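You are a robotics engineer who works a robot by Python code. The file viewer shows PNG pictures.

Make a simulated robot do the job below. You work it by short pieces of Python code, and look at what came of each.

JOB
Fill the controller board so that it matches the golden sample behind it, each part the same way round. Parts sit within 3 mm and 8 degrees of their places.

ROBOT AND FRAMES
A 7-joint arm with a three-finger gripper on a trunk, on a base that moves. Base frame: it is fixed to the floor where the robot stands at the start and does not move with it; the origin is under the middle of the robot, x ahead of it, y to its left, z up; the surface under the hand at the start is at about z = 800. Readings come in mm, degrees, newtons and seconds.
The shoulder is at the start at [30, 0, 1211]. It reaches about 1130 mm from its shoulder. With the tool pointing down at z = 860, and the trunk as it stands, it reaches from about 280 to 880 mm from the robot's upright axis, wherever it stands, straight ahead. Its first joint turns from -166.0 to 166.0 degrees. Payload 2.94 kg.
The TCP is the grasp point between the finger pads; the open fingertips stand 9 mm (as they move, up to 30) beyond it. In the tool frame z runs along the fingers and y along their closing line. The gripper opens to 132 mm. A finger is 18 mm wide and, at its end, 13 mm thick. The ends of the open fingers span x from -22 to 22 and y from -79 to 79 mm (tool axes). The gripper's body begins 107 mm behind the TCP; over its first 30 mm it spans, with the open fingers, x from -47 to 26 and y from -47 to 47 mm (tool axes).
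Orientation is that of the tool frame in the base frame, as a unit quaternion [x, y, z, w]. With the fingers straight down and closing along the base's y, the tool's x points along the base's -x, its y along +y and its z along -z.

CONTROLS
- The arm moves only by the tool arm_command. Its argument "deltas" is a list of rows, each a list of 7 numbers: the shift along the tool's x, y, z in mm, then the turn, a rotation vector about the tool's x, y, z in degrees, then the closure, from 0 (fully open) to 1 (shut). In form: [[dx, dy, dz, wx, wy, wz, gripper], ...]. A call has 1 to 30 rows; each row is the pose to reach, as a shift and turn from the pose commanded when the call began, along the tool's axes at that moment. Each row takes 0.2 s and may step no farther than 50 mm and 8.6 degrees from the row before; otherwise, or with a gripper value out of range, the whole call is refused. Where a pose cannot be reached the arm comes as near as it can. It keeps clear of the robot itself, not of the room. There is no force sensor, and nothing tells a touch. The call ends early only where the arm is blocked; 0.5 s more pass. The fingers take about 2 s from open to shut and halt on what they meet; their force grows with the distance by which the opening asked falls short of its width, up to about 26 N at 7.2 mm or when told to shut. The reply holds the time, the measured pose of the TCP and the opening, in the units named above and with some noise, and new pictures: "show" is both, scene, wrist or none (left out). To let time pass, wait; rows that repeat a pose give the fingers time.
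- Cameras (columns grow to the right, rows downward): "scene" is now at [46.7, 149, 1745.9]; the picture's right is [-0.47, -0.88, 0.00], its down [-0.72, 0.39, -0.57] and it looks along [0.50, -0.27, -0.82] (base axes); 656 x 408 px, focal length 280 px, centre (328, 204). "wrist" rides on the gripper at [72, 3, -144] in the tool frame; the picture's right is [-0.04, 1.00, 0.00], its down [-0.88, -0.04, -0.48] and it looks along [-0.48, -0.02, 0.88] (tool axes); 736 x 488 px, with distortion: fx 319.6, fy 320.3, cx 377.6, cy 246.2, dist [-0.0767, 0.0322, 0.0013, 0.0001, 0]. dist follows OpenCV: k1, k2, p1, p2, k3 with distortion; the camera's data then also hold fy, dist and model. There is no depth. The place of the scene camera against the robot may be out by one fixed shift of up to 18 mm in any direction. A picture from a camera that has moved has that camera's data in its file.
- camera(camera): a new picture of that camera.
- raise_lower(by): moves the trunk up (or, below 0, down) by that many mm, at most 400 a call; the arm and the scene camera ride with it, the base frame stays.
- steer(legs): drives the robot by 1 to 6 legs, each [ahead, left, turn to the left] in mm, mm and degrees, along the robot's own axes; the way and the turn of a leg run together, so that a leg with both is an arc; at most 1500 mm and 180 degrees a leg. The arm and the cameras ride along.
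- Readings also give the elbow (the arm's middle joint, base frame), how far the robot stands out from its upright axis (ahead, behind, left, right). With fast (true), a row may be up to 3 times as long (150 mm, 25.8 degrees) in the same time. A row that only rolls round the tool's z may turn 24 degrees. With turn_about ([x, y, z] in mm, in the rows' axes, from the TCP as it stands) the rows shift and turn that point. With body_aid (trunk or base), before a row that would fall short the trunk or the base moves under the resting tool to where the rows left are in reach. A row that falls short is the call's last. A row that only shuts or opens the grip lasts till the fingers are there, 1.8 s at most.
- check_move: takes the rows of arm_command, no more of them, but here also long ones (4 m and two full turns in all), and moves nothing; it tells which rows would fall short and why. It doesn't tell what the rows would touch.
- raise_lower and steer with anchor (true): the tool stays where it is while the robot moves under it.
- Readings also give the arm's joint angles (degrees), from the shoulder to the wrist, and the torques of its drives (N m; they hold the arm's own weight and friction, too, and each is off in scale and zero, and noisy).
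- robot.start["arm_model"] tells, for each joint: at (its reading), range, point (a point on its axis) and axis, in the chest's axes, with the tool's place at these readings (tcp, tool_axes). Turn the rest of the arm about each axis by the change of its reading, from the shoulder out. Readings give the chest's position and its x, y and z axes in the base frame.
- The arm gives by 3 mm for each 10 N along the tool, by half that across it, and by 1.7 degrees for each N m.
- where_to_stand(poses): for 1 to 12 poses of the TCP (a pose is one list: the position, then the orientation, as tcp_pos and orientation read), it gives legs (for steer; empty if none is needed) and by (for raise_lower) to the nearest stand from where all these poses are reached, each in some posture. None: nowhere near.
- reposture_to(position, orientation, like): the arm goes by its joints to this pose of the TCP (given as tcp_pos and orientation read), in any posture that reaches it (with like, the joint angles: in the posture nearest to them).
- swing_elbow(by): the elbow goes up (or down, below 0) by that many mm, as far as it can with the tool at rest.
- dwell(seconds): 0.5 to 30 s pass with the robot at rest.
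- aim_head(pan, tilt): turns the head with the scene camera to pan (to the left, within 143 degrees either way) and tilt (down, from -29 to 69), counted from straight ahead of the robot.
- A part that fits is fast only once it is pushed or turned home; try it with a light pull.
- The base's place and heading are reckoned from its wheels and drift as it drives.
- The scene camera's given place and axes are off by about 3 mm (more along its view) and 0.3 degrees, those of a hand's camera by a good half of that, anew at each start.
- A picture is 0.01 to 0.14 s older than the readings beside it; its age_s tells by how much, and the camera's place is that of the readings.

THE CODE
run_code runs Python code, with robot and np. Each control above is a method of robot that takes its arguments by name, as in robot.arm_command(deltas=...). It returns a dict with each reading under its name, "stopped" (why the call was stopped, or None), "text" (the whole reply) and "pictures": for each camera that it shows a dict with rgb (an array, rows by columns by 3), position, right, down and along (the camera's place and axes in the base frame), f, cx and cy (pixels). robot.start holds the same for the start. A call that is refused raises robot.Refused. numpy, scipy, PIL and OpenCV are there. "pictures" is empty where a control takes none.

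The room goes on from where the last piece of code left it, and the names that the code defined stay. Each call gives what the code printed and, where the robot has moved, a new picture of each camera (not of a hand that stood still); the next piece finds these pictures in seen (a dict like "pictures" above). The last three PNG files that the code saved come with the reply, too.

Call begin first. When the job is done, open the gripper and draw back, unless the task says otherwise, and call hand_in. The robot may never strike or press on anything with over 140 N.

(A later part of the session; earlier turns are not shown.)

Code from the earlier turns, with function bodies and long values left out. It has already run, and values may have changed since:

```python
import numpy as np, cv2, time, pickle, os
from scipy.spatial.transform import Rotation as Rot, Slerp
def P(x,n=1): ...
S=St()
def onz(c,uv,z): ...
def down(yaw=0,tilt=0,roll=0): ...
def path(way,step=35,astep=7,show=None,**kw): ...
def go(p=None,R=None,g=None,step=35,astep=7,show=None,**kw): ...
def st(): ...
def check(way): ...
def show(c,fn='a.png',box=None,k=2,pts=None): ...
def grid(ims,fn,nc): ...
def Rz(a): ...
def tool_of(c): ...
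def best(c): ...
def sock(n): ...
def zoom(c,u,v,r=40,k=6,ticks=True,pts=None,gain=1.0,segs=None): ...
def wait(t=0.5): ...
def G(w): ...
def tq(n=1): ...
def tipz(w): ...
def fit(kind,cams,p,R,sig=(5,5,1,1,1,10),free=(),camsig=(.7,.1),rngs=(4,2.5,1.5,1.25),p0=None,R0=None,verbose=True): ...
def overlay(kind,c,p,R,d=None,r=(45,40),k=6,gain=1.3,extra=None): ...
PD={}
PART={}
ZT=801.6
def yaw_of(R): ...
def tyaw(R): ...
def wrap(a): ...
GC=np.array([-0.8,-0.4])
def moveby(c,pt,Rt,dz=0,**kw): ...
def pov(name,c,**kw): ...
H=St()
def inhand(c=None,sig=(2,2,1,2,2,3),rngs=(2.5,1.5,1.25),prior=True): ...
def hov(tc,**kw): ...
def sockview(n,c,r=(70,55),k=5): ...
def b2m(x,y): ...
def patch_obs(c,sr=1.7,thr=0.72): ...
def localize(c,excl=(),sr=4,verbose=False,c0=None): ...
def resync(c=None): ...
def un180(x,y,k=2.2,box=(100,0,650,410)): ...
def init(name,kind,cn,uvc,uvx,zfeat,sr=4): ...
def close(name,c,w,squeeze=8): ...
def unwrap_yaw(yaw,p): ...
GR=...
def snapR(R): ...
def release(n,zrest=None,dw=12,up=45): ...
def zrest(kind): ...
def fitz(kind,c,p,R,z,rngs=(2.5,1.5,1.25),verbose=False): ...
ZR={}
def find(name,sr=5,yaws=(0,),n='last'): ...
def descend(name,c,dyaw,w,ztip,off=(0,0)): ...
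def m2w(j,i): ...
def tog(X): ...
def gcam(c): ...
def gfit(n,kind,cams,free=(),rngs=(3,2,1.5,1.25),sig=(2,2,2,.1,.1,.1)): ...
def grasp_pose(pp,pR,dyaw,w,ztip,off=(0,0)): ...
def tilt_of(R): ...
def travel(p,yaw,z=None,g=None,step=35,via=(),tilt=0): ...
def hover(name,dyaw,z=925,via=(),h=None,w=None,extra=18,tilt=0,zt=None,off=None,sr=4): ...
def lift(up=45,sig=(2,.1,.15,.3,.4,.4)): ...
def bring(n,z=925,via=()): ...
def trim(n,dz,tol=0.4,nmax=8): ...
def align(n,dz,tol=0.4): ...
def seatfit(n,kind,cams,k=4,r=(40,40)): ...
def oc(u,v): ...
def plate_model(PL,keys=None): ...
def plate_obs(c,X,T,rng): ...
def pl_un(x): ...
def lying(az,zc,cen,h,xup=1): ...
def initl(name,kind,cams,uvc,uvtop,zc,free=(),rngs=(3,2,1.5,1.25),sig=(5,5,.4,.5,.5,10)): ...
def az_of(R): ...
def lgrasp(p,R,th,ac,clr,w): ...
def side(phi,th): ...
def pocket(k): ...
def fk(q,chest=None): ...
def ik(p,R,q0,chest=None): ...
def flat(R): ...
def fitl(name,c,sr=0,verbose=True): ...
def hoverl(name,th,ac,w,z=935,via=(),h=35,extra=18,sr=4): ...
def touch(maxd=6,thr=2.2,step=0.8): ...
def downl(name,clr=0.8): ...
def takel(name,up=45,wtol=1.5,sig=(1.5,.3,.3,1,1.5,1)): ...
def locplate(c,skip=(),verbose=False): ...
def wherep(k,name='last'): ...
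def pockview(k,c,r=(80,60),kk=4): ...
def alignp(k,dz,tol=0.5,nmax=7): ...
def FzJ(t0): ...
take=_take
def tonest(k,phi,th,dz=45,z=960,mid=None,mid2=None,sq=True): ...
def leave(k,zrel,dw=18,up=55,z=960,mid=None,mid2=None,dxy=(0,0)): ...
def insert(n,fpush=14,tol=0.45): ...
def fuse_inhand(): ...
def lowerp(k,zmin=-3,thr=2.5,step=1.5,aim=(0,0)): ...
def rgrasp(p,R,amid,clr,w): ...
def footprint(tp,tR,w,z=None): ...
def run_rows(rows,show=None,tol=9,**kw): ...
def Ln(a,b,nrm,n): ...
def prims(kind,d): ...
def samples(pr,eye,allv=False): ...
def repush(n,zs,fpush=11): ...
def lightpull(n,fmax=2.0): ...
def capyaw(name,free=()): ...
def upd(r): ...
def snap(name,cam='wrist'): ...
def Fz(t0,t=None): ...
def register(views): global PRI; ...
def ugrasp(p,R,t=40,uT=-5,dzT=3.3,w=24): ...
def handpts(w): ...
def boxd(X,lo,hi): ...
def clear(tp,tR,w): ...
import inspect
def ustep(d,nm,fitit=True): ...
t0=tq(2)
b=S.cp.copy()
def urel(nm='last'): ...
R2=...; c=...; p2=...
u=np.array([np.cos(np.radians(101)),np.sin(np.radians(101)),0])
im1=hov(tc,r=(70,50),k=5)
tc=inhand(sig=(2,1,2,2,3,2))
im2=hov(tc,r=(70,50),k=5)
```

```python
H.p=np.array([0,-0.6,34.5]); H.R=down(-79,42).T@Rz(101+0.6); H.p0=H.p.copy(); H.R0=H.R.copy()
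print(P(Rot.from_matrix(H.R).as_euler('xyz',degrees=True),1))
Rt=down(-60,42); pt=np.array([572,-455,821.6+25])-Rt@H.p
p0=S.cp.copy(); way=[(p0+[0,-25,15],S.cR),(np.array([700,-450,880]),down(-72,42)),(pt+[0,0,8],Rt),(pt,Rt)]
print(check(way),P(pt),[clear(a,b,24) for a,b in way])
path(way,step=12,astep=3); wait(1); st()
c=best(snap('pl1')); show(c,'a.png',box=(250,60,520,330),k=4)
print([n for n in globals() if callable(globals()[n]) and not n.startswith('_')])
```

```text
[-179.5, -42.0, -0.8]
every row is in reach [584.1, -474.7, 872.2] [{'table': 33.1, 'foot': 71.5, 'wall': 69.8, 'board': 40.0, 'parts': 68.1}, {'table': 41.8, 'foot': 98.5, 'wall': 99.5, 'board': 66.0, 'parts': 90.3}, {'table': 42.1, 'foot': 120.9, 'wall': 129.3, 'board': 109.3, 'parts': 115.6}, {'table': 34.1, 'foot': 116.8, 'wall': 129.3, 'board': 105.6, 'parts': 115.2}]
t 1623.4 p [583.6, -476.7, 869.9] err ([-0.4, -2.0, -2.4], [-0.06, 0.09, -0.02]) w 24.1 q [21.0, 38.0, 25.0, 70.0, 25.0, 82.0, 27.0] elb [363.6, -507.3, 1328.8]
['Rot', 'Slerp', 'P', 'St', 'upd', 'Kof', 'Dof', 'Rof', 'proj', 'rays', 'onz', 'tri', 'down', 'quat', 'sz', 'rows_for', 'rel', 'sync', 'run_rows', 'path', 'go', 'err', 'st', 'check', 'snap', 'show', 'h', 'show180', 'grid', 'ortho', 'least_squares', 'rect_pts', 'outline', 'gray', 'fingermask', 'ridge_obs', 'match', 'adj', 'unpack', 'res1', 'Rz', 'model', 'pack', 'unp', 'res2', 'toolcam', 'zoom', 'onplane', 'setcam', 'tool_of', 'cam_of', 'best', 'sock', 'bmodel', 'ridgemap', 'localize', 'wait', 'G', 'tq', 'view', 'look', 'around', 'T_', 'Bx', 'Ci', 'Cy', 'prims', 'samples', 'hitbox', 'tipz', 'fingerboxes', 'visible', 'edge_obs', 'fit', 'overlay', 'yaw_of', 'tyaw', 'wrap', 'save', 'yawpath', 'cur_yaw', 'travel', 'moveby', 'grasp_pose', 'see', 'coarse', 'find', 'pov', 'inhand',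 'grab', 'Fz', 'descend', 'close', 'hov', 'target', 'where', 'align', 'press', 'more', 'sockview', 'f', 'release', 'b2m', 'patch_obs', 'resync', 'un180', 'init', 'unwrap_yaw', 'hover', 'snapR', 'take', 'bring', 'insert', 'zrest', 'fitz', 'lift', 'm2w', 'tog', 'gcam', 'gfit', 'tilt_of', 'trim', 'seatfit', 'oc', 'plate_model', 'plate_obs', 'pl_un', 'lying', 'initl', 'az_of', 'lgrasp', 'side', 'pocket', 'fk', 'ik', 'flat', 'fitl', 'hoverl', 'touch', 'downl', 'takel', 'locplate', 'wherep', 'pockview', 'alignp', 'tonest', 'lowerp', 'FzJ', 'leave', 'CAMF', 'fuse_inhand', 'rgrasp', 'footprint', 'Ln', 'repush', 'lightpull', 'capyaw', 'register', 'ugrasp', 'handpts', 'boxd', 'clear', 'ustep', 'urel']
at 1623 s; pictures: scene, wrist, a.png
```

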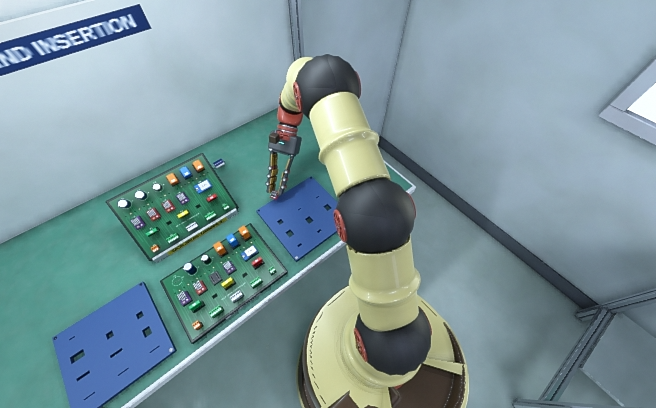

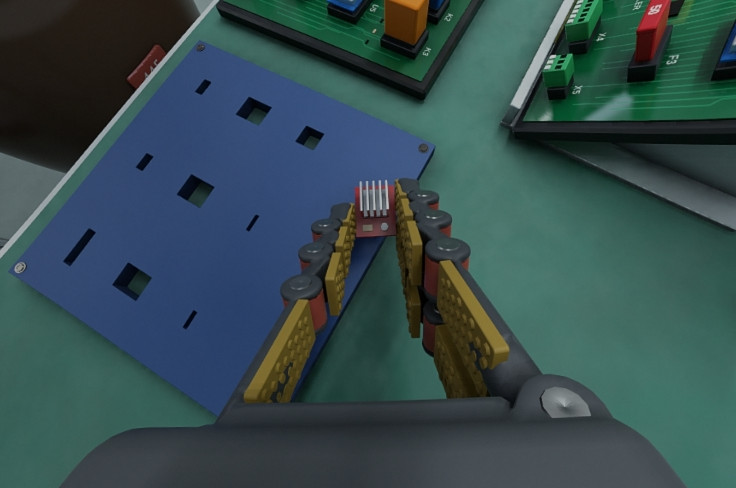

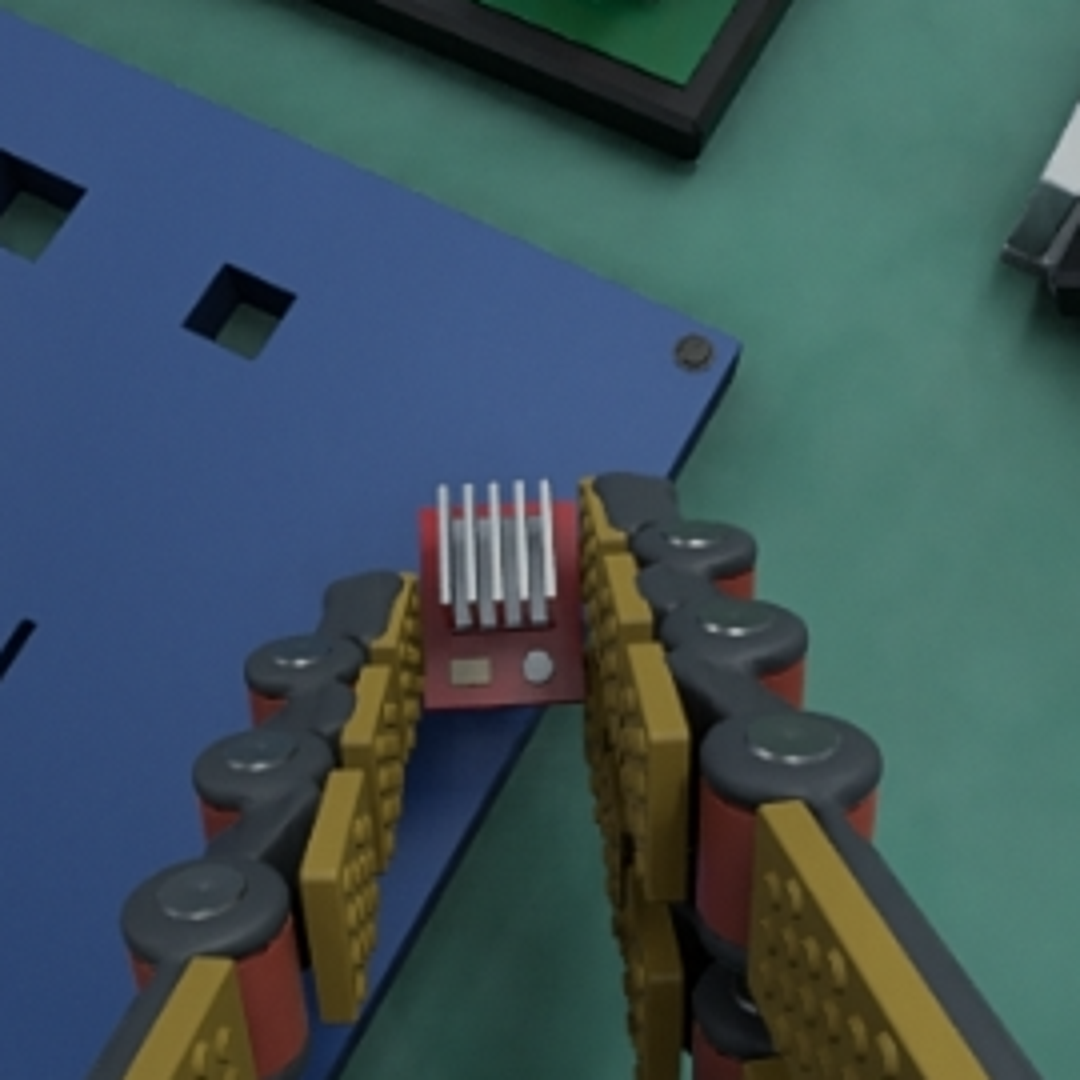

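```python
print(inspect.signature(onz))
for uv in [(435.3,145.8),(417,177.0),(382.5,238),(331.3,329.5)]: print('top',P(onz(c,np.array([uv])-0.5,814.6)))
for uv in [(386.2,238),(335.5,329.5)]: print('bot',P(onz(c,np.array([uv])-0.5,ZT)))
tc=inhand(sig=(1,.5,1,1,2,2)); t,Rr=tool_of(c); print(P(t+Rr@H.p))
grid([zoom(c,148,66,r=40,k=6),hov(tc,r=(40,40),k=6)],'a.png',2)
```

```text
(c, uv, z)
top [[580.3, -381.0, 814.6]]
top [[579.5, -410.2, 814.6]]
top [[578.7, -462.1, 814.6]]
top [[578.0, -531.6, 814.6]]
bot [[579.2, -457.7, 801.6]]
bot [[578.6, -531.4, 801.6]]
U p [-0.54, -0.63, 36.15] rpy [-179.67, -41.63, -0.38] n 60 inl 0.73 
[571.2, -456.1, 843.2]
at 1623 s; pictures: a.png
```

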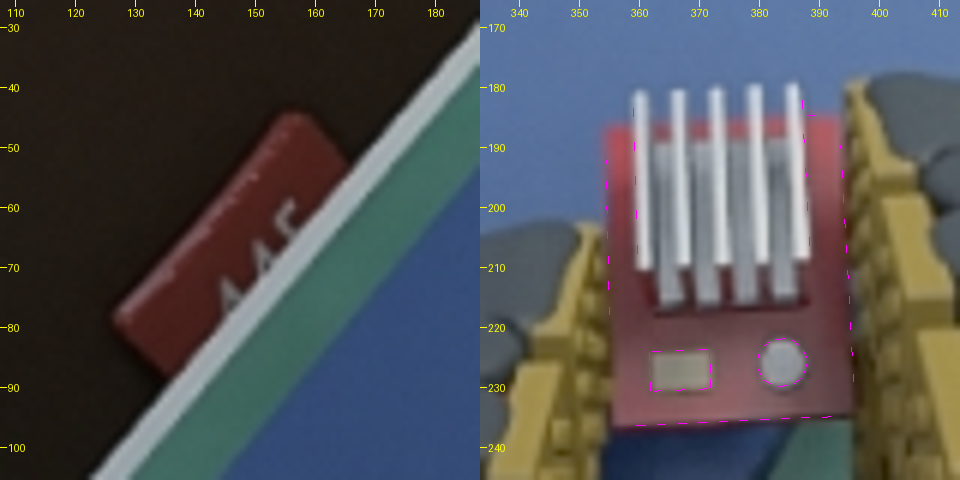

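```python
H.p=np.array([-0.2,-0.6,35.3])
Rt=down(-60,42); tgt=np.array([565.8,-455,821.6]); pt=tgt-Rt@H.p
X=handpts(24)@Rt.T+pt; print('plate clr',boxd(X,(350,-620,790),(579,-381,814.6)).min(), (X[:,2]-ZT).min())
X=handpts(36)@Rt.T+pt; print('plate clr open',boxd(X,(350,-620,790),(579,-381,814.6)).min())
moveby(c,pt+[0,0,12],Rt,step=6); wait(0.8); c=best(snap('last')); moveby(c,pt+[0,0,4.5],Rt,step=4); wait(0.8)
c=best(snap('last')); t,Rr=tool_of(c); print(P(t+Rr@H.p-tgt,2))
t0=tq(2); b=S.cp.copy()
for i in range(1,10):
    go(b-[0,0,0.9*i]); wait(0.5); tt=tq(2); c=best(snap('last')); t,Rr=tool_of(c); e=t+Rr@H.p-tgt; print(i,P(e,2),'F %.1f'%Fz(t0,tt),P(tt-t0,2))
    if Fz(t0,tt)>1.6: break
tc=inhand(sig=(1,.5,1,1,2,2)); hov(tc,r=(70,50),k=7).save('a.png')
```

```text
plate clr 5.436489714510521 9.810986637728206
plate clr open 5.141378678316073
[-0.58, -0.05, 3.96]
1 [0.0, -0.52, 3.02] F -0.1 [-0.06, -0.04, 0.08, 0.0, -0.03, 0.02, 0.02]
2 [-1.4, 0.09, 3.29] F 0.1 [0.09, 0.04, -0.02, 0.0, 0.01, 0.01, 0.0]
3 [-1.4, -0.4, 1.78] F 0.2 [-0.06, 0.08, -0.02, -0.02, 0.0, 0.01, 0.01]
4 [-1.41, 0.02, 0.73] F 2.9 [-0.17, 1.61, 1.07, 0.62, -0.2, -0.3, -0.01]
U p [-0.76, -0.61, 36.65] rpy [-179.63, -41.48, -0.61] n 60 inl 0.83
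at 1633 s; pictures: scene, wrist, a.png
```

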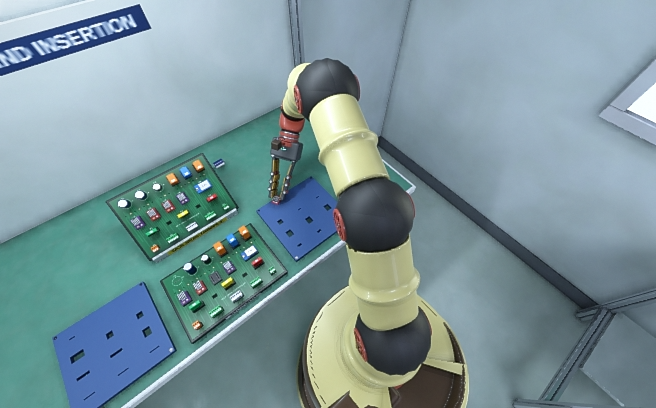

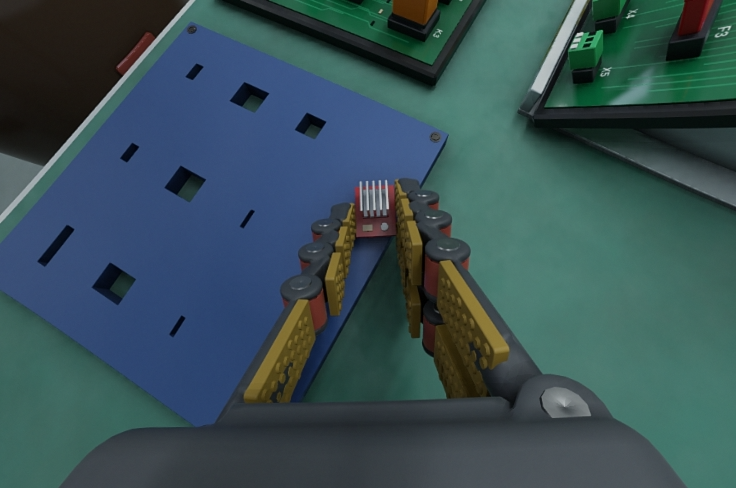

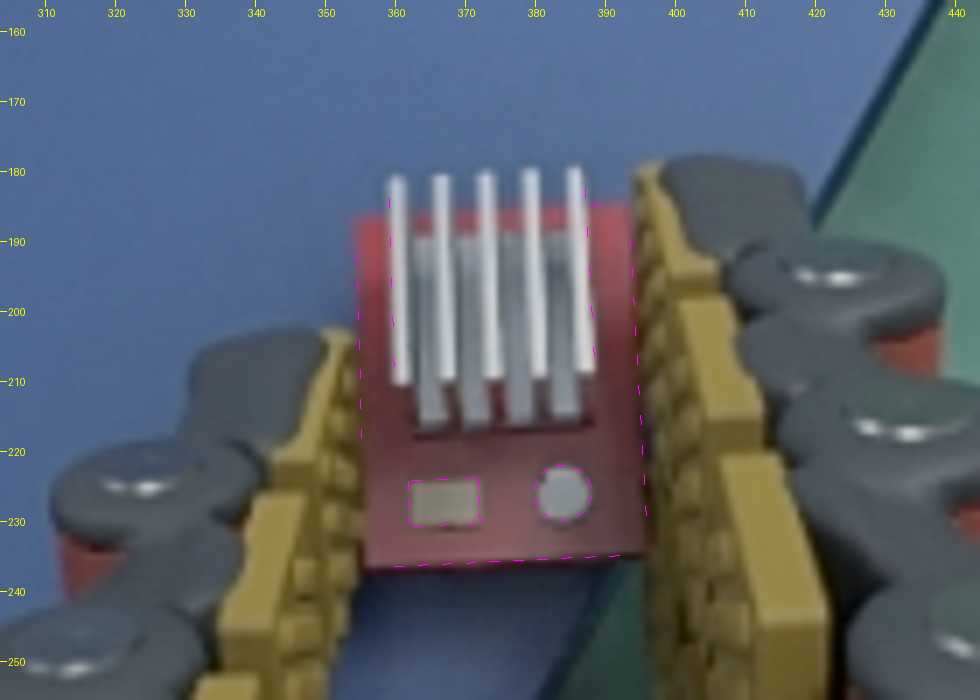

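```python
go(S.cp+[0,0,0.6]); wait(0.5); print('F',Fz(t0,tq(2)))
run_rows([(S.cp,S.cR,G(x)) for x in (20,23,27,31,36)]); wait(0.8)
c=best(snap('last')); t,Rr=tool_of(c); p,R,_,_=fit('U',[c],np.r_[(t+Rr@H.p)[:2],821.6],Rz(yaw_of(Rr@H.R)),sig=(2,2,.3,.5,.5,3),rngs=(2.5,1.5,1.25))
PART['Ur2']=('U',p,R); ZR['Ur2']=821.6; im1=pov('Ur2',c,r=(70,50),k=5)
go(S.cp-S.cR[:,2]*45,step=8); wait(0.8); c=best(snap('last')); im2=pov('Ur2',c,r=(70,50),k=5); grid([im1,im2],'a.png',2); print(GR['U'],H.tilt)
```

```text
F -0.41156029372258907
U p [564.67, -454.4, 821.43] rpy [0.25, -0.17, 120.15] n 63 inl 0.94 
(16, 3.8, (4, 0)) 0
at 1639 s; pictures: scene, wrist, a.png
```

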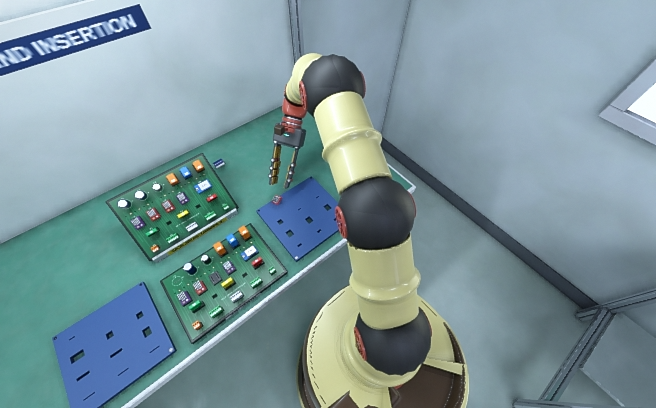

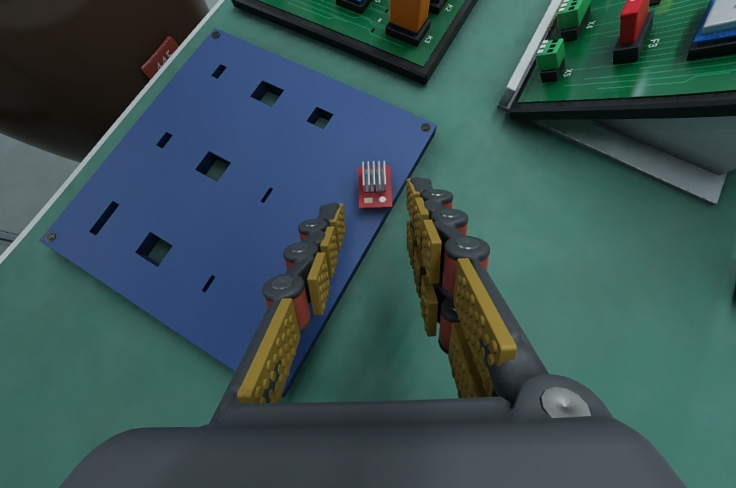

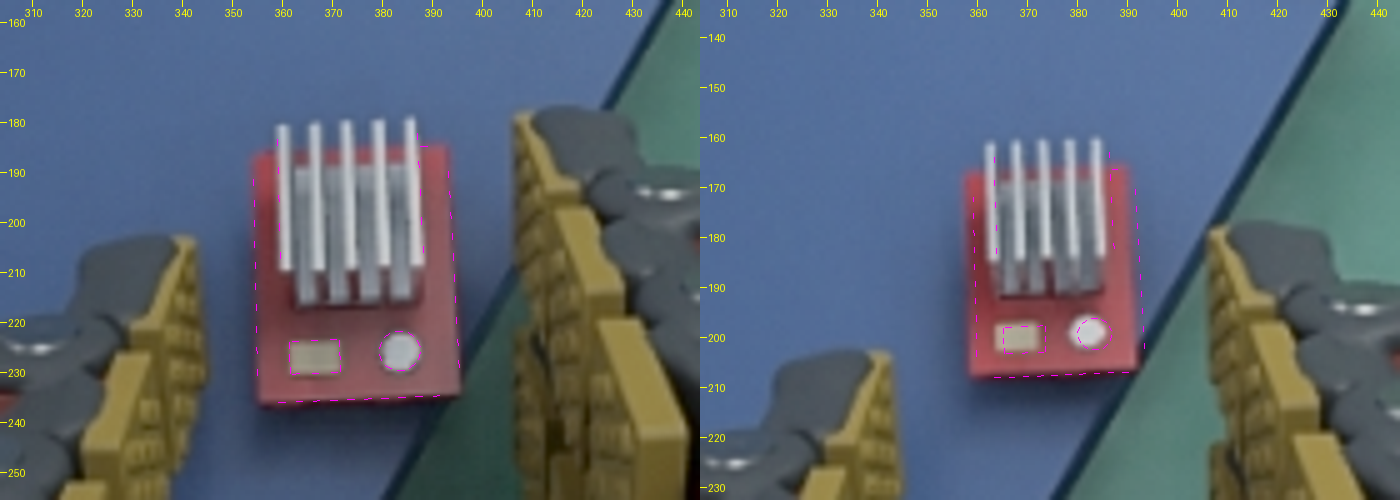

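```python
go(S.cp+[0,0,35],step=15)
travel(np.array([565,-470,930.]),-60,z=930,tilt=0); st()
CAMF=best
im=hover('Ur2',0,z=930,extra=18); im.save('a.png'); print(PART['Ur2'][1],yaw_of(PART['Ur2'][2]))
```

```text
t 1643.0 p [566.4, -470.5, 929.5] err ([1.4, -0.5, -0.5], [0.2, -0.11, -0.44]) w 35.9 q [10.0, 9.0, 32.0, 93.0, 0.0, 46.0, 50.0] elb [239.9, -417.0, 1453.7]
t 1650.4 p [563.4, -451.8, 880.0] err ([0.7, 0.0, -1.4], [0.31, 0.08, 0.08]) w 34.1 q [8.0, 11.0, 35.0, 94.0, 0.0, 41.0, -129.0] elb [260.0, -414.8, 1436.3]
U p [564.37, -453.22, 821.6] rpy [-0.03, -0.0, 119.75] n 63 inl 0.86 
[ 564.37198276 -453.22414992  821.59691706] 119.74697729819462
at 1650 s; pictures: scene, wrist, a.png
```

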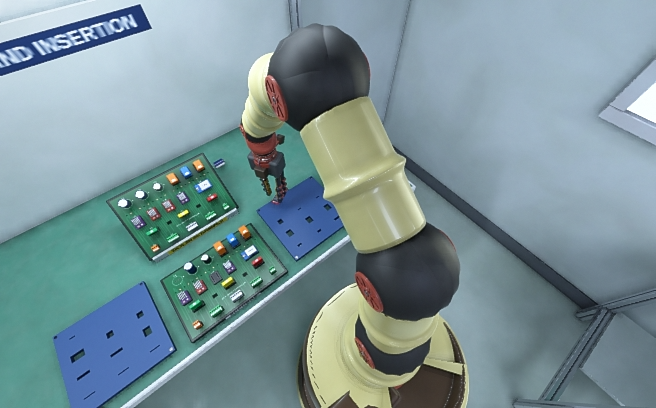

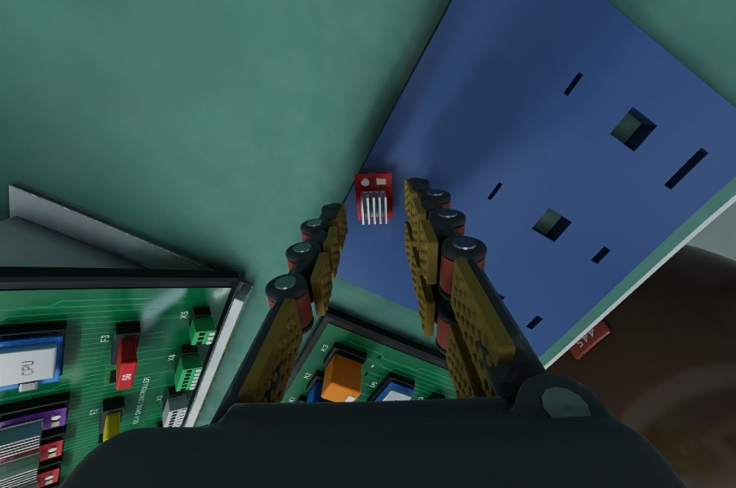

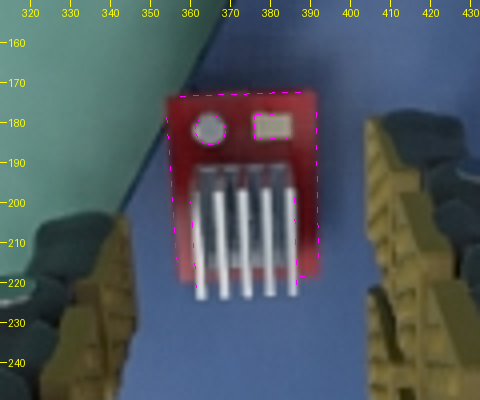

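```python
im=take('Ur2'); im.save('a.png'); print(P(H.p,2),P(Rot.from_matrix(H.R).as_euler('xyz',degrees=True),1), P(sock('U3')))
```

```text
off in tool [0.44, -0.04, 0.85] yaw 0.38
  off in tool [-0.1, -0.05, 0.01] yaw 0.15
  width 16.2 expected in hand [3.08, -0.47, 31.92]
U p [3.38, -0.46, 31.91] rpy [-179.97, 0.04, -179.91] n 39 inl 0.87 
  w 16.2
[3.38, -0.46, 31.91] [-180.0, 0.0, -179.9] [456.8, -165.1, 825.5]
at 1658 s; pictures: scene, wrist, a.png
```

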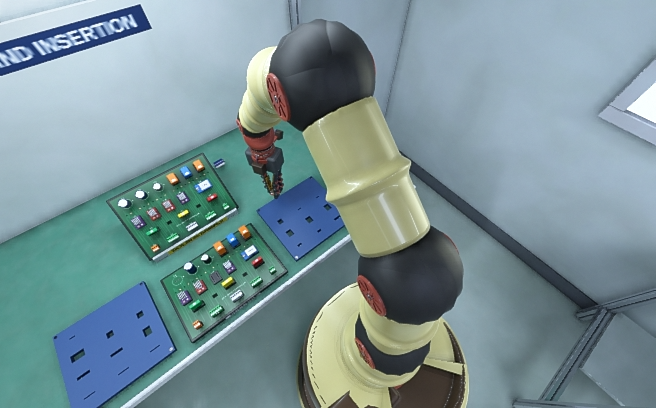

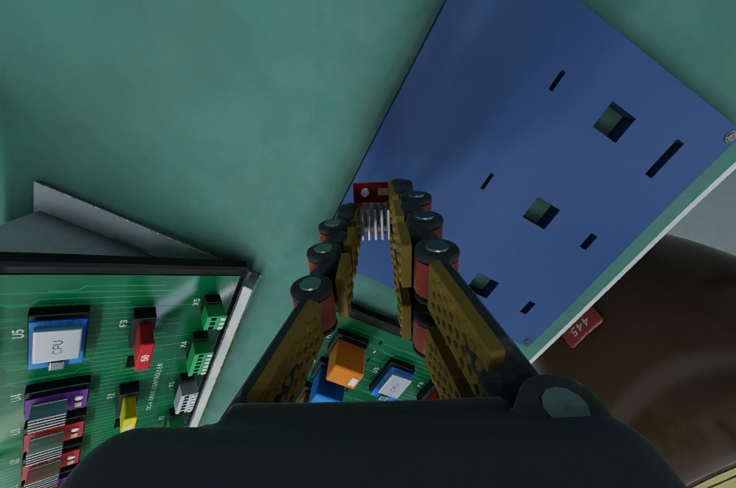

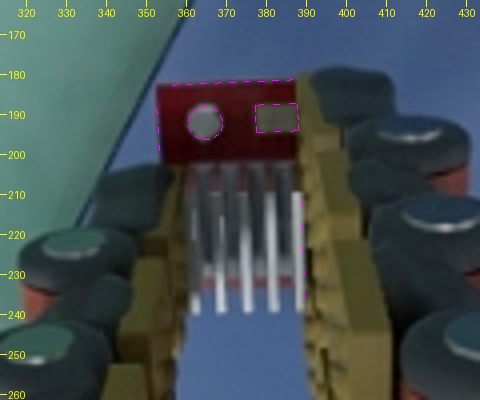

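```python
go(S.cp+[0,0,20]); z0=S.p[2]; upd(robot.raise_lower(by=90)); S.cp=S.cp+[0,0,S.p[2]-z0]; wait(0.5); st()
travel(np.array([480,-380,945.]),0,z=945); st()
im=bring('U3',z=945); im.save('a.png')
```

```text
t 1661.1 p [563.8, -451.8, 1008.0] err ([0.7, -1.9, 1.1], [0.25, 0.07, 0.08]) w 16.2 q [8.0, 9.0, 32.0, 94.0, -0.0, 45.0, -128.0] elb [241.9, -404.4, 1540.3]
t 1665.4 p [478.8, -379.3, 946.6] err ([-1.2, 0.7, 1.6], [0.34, 0.34, -0.06]) w 16.2 q [0.0, 2.0, 39.0, 106.0, 1.0, 33.0, -1.0] elb [218.5, -381.4, 1538.8]
t 1669.2 p [461.8, -164.4, 889.0] err ([1.6, 0.2, 1.6], [0.23, -0.0, 0.25]) w 16.2 q [-26.0, 11.0, 41.0, 100.0, 0.0, 28.0, 26.0] elb [247.4, -269.4, 1503.5]
U p [3.6, -0.45, 31.9] rpy [-179.98, 0.01, -179.78] n 39 inl 0.87 
  at [0.6, -0.22, 32.28] [0.21, 0.04, 0.11] n (38, 51)
  at [-0.98, -0.25, 10.05] [-0.05, -0.04, -0.2] n (32, 48)
  trim [-1.0, -0.2, 10.0] [0.1, -0.7, 10.3] [-0.0, 0.3, 9.8] [-0.1, -0.1, -0.2] (32, 48)
at 1674 s; pictures: scene, wrist, a.png
```

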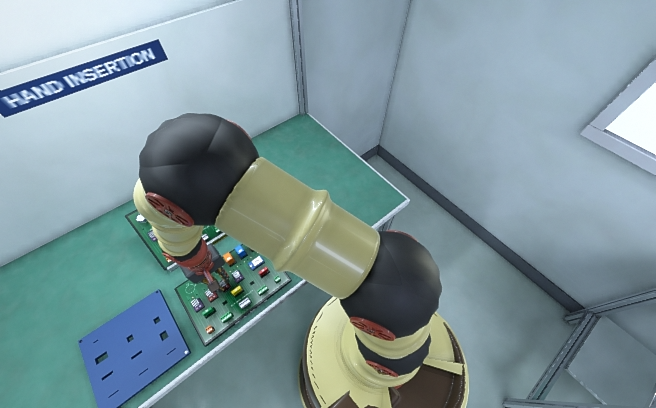

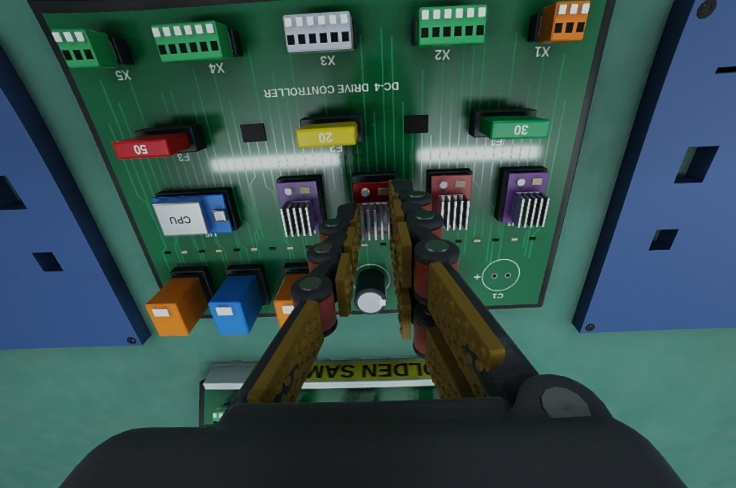

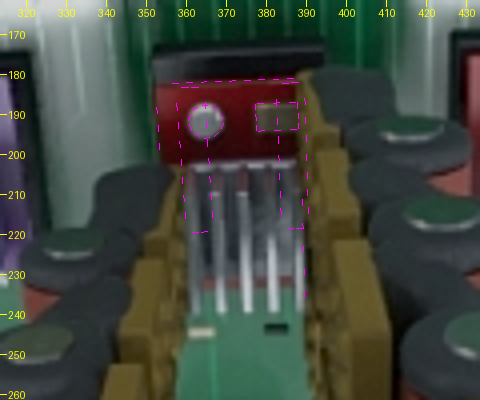

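```python
ok=insert('U3',fpush=14); print(ok,H.zrest); c=localize(snap('last')); sockview('U3',c,r=(70,55),k=5).save('a.png')
```

```text
[-0.0, -0.2, 9.3] | 7.8:[0.3, -0.1, 7.6] F0.8 | 6.3:[-0.4, 0.1, 6.0] F-0.3 | 4.8:[0.1, -0.1, 4.8] F-0.6 | 3.3:[0.2, -0.2, 3.2] F0.7 | 1.8:[0.2, -0.2, 2.9] F2.5 | 0.3:[0.1, -0.2, 1.0] F2.6 | -1.2:[0.1, -0.2, -0.3] F3.2 | -2.7:[0.2, -0.1, -0.2] F8.0 | -4.2:[0.3, -0.1, -0.2] F10.8 | -5.7:[0.3, -0.1, -0.2] F14.4 | pull -1.2:-0.04 F2.3 | pull 0.6:-0.03 F0.3 | pull 1.8:-0.03 F-2.1 | pull 2.6:-0.03 F-3.4
FAST
True -0.23713200828763092
at 1691 s; pictures: scene, wrist, a.png
```

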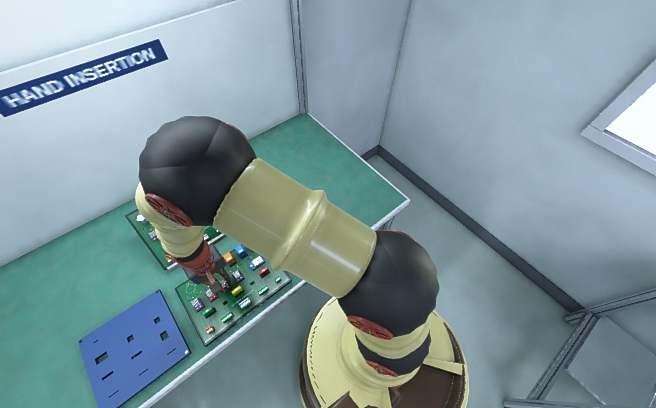

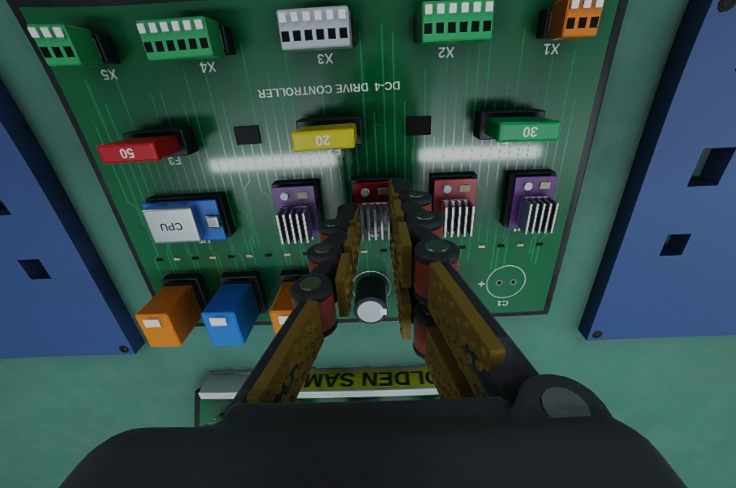

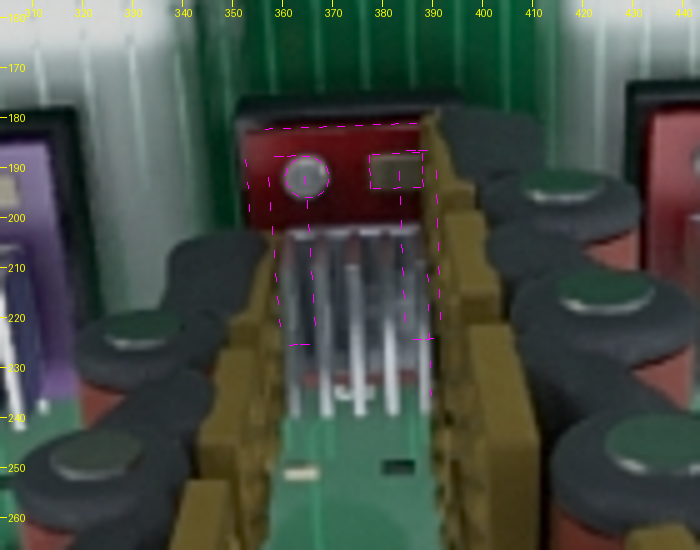

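```python
im=release('U3',dw=8,up=60); im.save('a.png'); st()
```

```text
seated U3 [0.46, 0.01, -0.08] [0.1, -0.3, 0.0]
t 1694.9 p [459.4, -165.4, 916.3] err ([-0.8, -0.1, -0.8], [-0.08, -0.05, -0.03]) w 24.3 q [-26.0, 8.0, 39.0, 101.0, -0.0, 31.0, 27.0] elb [231.9, -278.3, 1520.5]
at 1695 s; pictures: scene, wrist, a.png
```

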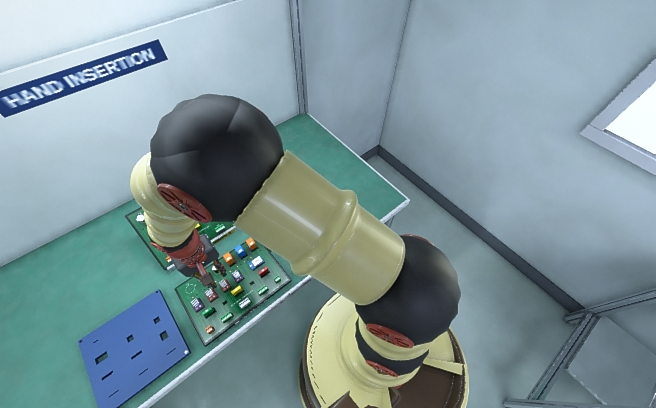

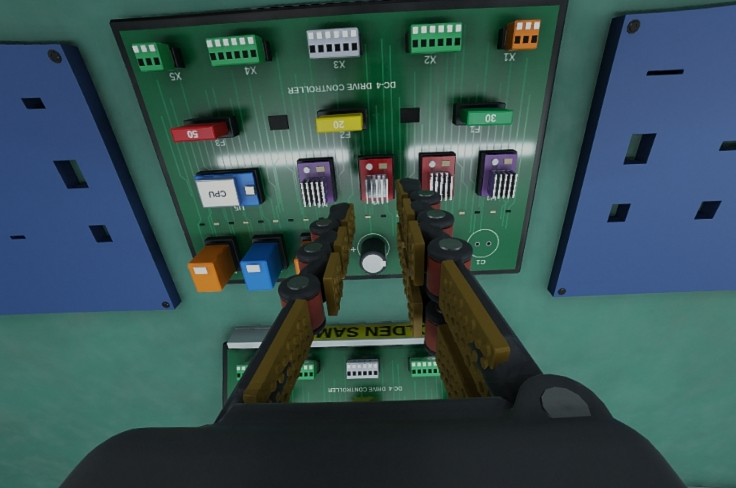

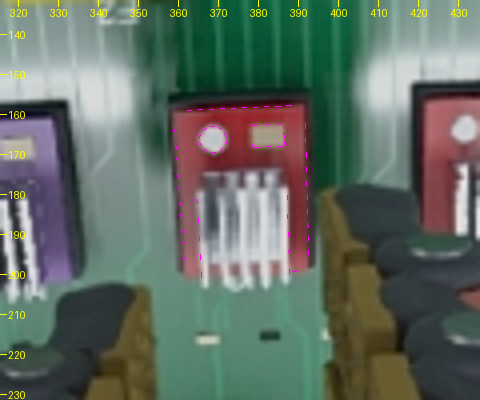

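```python
print(PD['Cb'],P(pocket('k1')))
def cgrasp(p,R,amid=18,clr=0.8,w=24.6,t=-12):
    az=az_of(R); a=np.array([np.cos(np.radians(az)),np.sin(np.radians(az)),0]); Rt=down(az,t)
    T=np.r_[p[:2]+a[:2]*amid,ZT+clr+22*abs(np.sin(np.radians(t)))]
    return T-Rt@[GC[0],GC[1],tipz(w)],Rt
kind,p,R=PART['Cb2']
for t in (-10,-12,-15):
    gp,gR=cgrasp(p,R,19,0.8,24.6,t); print(t,P(gp),clear(gp,gR,42),clear(gp-gR[:,2]*40,gR,42))
go(S.cp+[0,0,30]); travel(np.array([560,-470,960.]),45,z=960,g=G(42)); st()
travel(np.array([700,-500,1030.]),90,z=1030); z0=S.p[2]; upd(robot.raise_lower(by=-100)); S.cp=S.cp+[0,0,S.p[2]-z0]; wait(.5); st()
gp,gR=cgrasp(p,R,19,0.8,24.6,-12)
print(check([(np.array([800,-470,920.]),down(90,-6)),(gp-gR[:,2]*45,gR),(gp,gR)]))
```

```text
{'r': 12.25, 'h': 36.4, 'tr': 10.0, 'pl': 6, 'sa': np.float64(25.911908410883793), 'mw': np.float64(2.4982325388195092)} [501.1, 117.7, 814.6]
-10 [846.1, -387.0, 834.3] {'table': 0.2, 'foot': 25.3, 'wall': 50.9, 'board': 16.0, 'parts': 43.3} {'table': 39.6, 'foot': 52.5, 'wall': 58.3, 'board': 34.6, 'parts': 61.3}
-12 [846.1, -388.0, 834.9] {'table': 0.2, 'foot': 25.6, 'wall': 51.6, 'board': 21.1, 'parts': 48.2} {'table': 39.4, 'foot': 54.3, 'wall': 59.8, 'board': 38.0, 'parts': 65.5}
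-15 [846.2, -389.4, 835.6] {'table': 0.2, 'foot': 26.3, 'wall': 51.8, 'board': 28.7, 'parts': 55.6} {'table': 38.9, 'foot': 57.1, 'wall': 62.0, 'board': 43.0, 'parts': 71.4}
t 1699.5 p [559.5, -469.7, 961.2] err ([-0.5, 0.3, 1.2], [0.15, -0.06, 0.21]) w 41.8 q [10.0, 12.0, 34.0, 94.0, 0.0, 40.0, -55.0] elb [264.8, -420.0, 1520.9]
t 1704.2 p [700.2, -499.9, 930.2] err ([0.2, 0.1, 0.1], [0.08, -0.24, -0.02]) w 41.8 q [10.0, 26.0, 25.0, 70.0, 0.0, 58.0, -101.0] elb [324.5, -432.6, 1384.6]
every row is in reach
at 1704 s; pictures: scene, wrist
```

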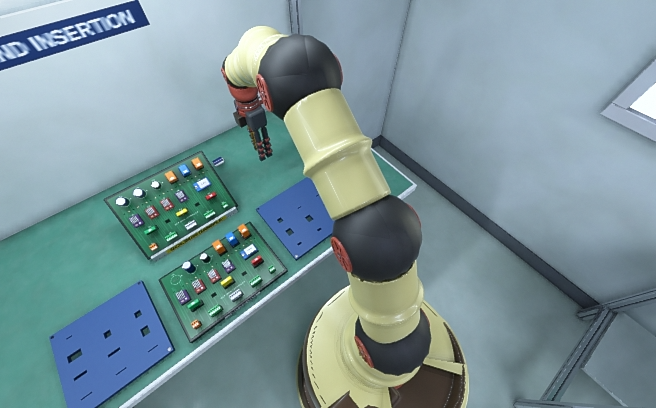

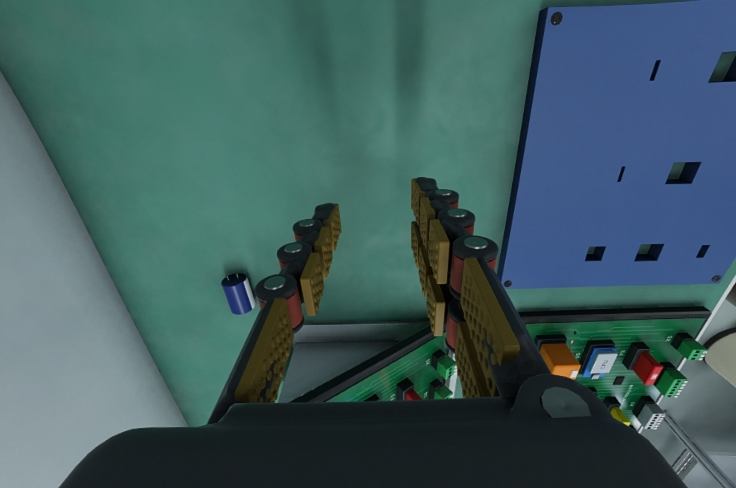

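```python
gp,gR=cgrasp(p,R,19,1.6,24.6,-13)
path([(np.array([800,-470,920.]),down(90,-6)),(gp-gR[:,2]*42,gR)],step=20,astep=5); wait(1); st()
c=best(snap('last')); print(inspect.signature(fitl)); r_=fitl('Cb2',c,sr=3); print(type(r_)); H.c=c
pov('Cb2',c,r=(60,50),k=7).save('a.png'); kind,p,R=PART['Cb2']; print(P(p),az_of(R))
```

```text
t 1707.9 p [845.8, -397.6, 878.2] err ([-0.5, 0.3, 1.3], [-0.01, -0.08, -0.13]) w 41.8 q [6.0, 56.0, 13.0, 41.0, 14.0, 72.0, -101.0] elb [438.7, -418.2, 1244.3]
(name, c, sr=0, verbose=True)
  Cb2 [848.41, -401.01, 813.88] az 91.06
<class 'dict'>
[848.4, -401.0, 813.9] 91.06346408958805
at 1708 s; pictures: scene, wrist, a.png
```

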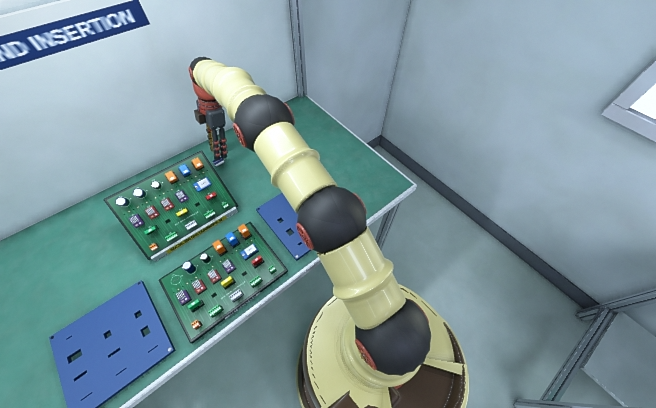

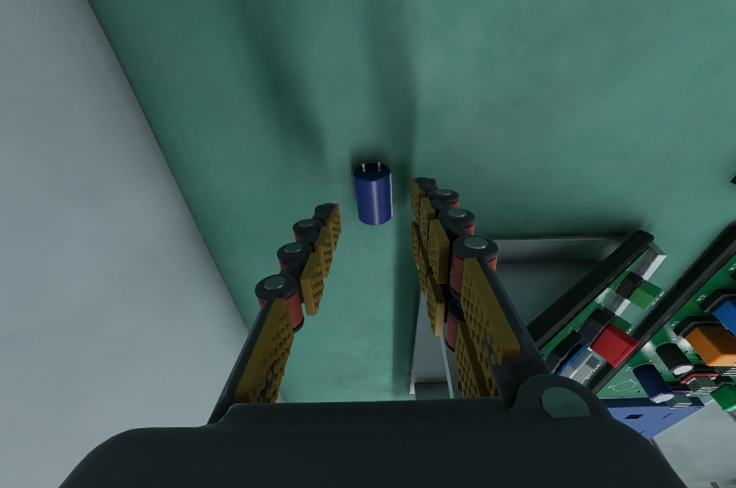

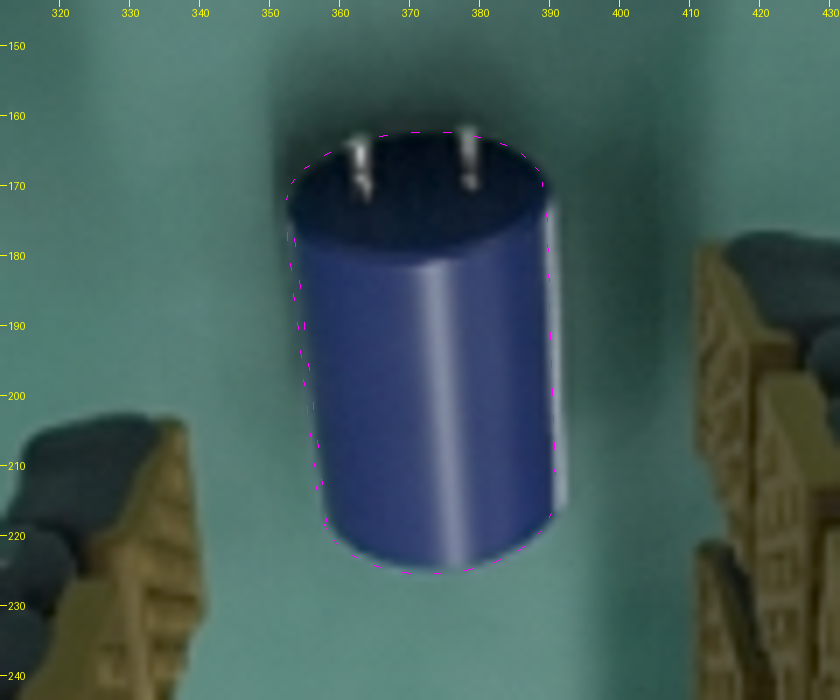

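```python
def cstep(d):
    kind,p,R=PART['Cb2']; gp,gR=cgrasp(p,R,19,1.6,24.6,-13); gp=gp+gR[:,1]*0.5
    moveby(H.c,gp-gR[:,2]*d,gR,step=10); wait(0.8); H.c=best(snap('last')); fitl('Cb2',H.c); kind,p,R=PART['Cb2']; gp,gR=cgrasp(p,R,19,1.6,24.6,-13); gp=gp+gR[:,1]*0.5
    t,Rr=tool_of(H.c); print(d,P(gR.T@(t-gp),2),wrap(tyaw(Rr)-tyaw(gR)),clear(t,Rr,24.6),S.r['joint torques'][1])
cstep(15); cstep(5); cstep(0.5)
pov('Cb2',H.c,r=(60,50),k=7).save('a.png')
```

```text
Cb2 [847.92, -400.87, 813.88] az 91.27
15 [0.44, -0.21, -15.2] -0.030815109783304706 {'table': 16.4, 'foot': 39.3, 'wall': 58.9, 'board': 35.3, 'parts': 59.8} -43.81
  Cb2 [848.7, -401.1, 813.89] az 91.63
5 [-0.64, 0.29, -3.57] -0.41306379458012543 {'table': 5.3, 'foot': 32.0, 'wall': 55.7, 'board': 26.4, 'parts': 53.6} -43.91
  Cb2 [847.92, -401.6, 813.88] az 91.66
0.5 [0.15, 0.2, -0.85] 0.009052145855122262 {'table': 2.3, 'foot': 31.6, 'wall': 56.3, 'board': 26.5, 'parts': 53.1} -43.7
at 1714 s; pictures: scene, wrist, a.png
```

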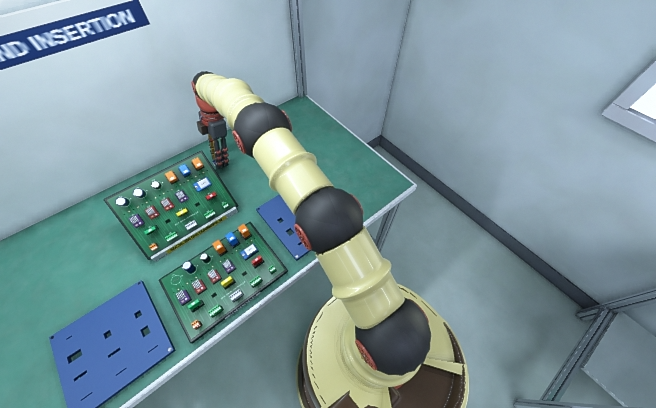

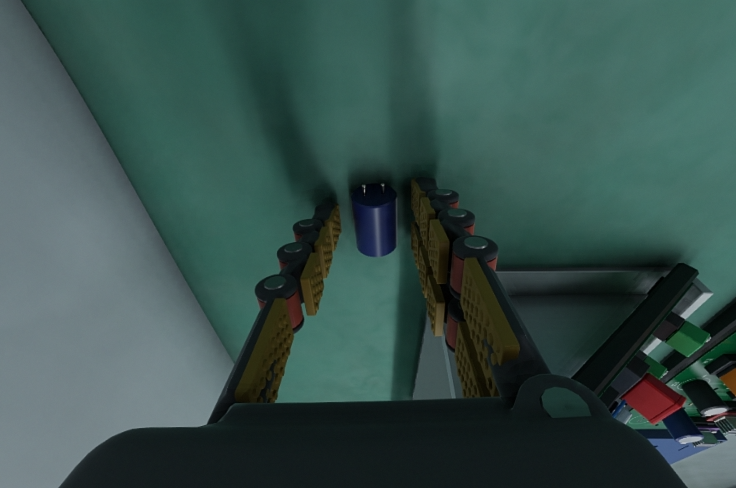

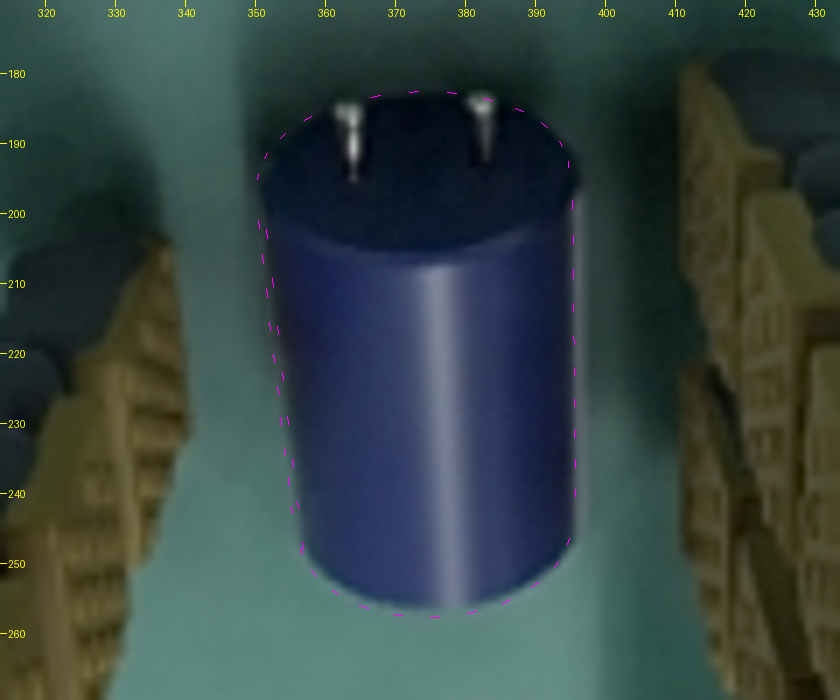

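```python
go(S.cp-[0,0,0.7]); wait(0.5); H.c=best(snap('last')); fitl('Cb2',H.c)
close('Cb2',H.c,24.6); assert abs(S.w-24.6)<1.5
go(S.cp-S.cR[:,2]*10,step=4); go(S.cp+[-5,-25,45],step=12); wait(0.6)
H.p[1]=-0.45; H.p0=H.p.copy(); H.sig=(1.5,.2,.3,.5,.7,.5); tc=inhand(sig=H.sig); print(S.w); hov(tc,r=(60,50),k=7).save('a.png'); st()
```

```text
Cb2 [848.43, -400.88, 813.88] az 91.68
  width 24.7 expected in hand [16.79, -0.91, 18.06]
Cb p [16.31, -0.56, 18.22] rpy [1.57, 76.39, -177.86] n 43 inl 0.63 
24.7
t 1720.6 p [841.6, -417.4, 889.7] err ([-1.4, 0.1, -1.1], [0.11, -0.03, -0.23]) w 24.7 q [7.0, 55.0, 12.0, 41.0, 14.0, 73.0, -103.0] elb [434.8, -427.4, 1254.9]
at 1721 s; pictures: scene, wrist, a.png
```

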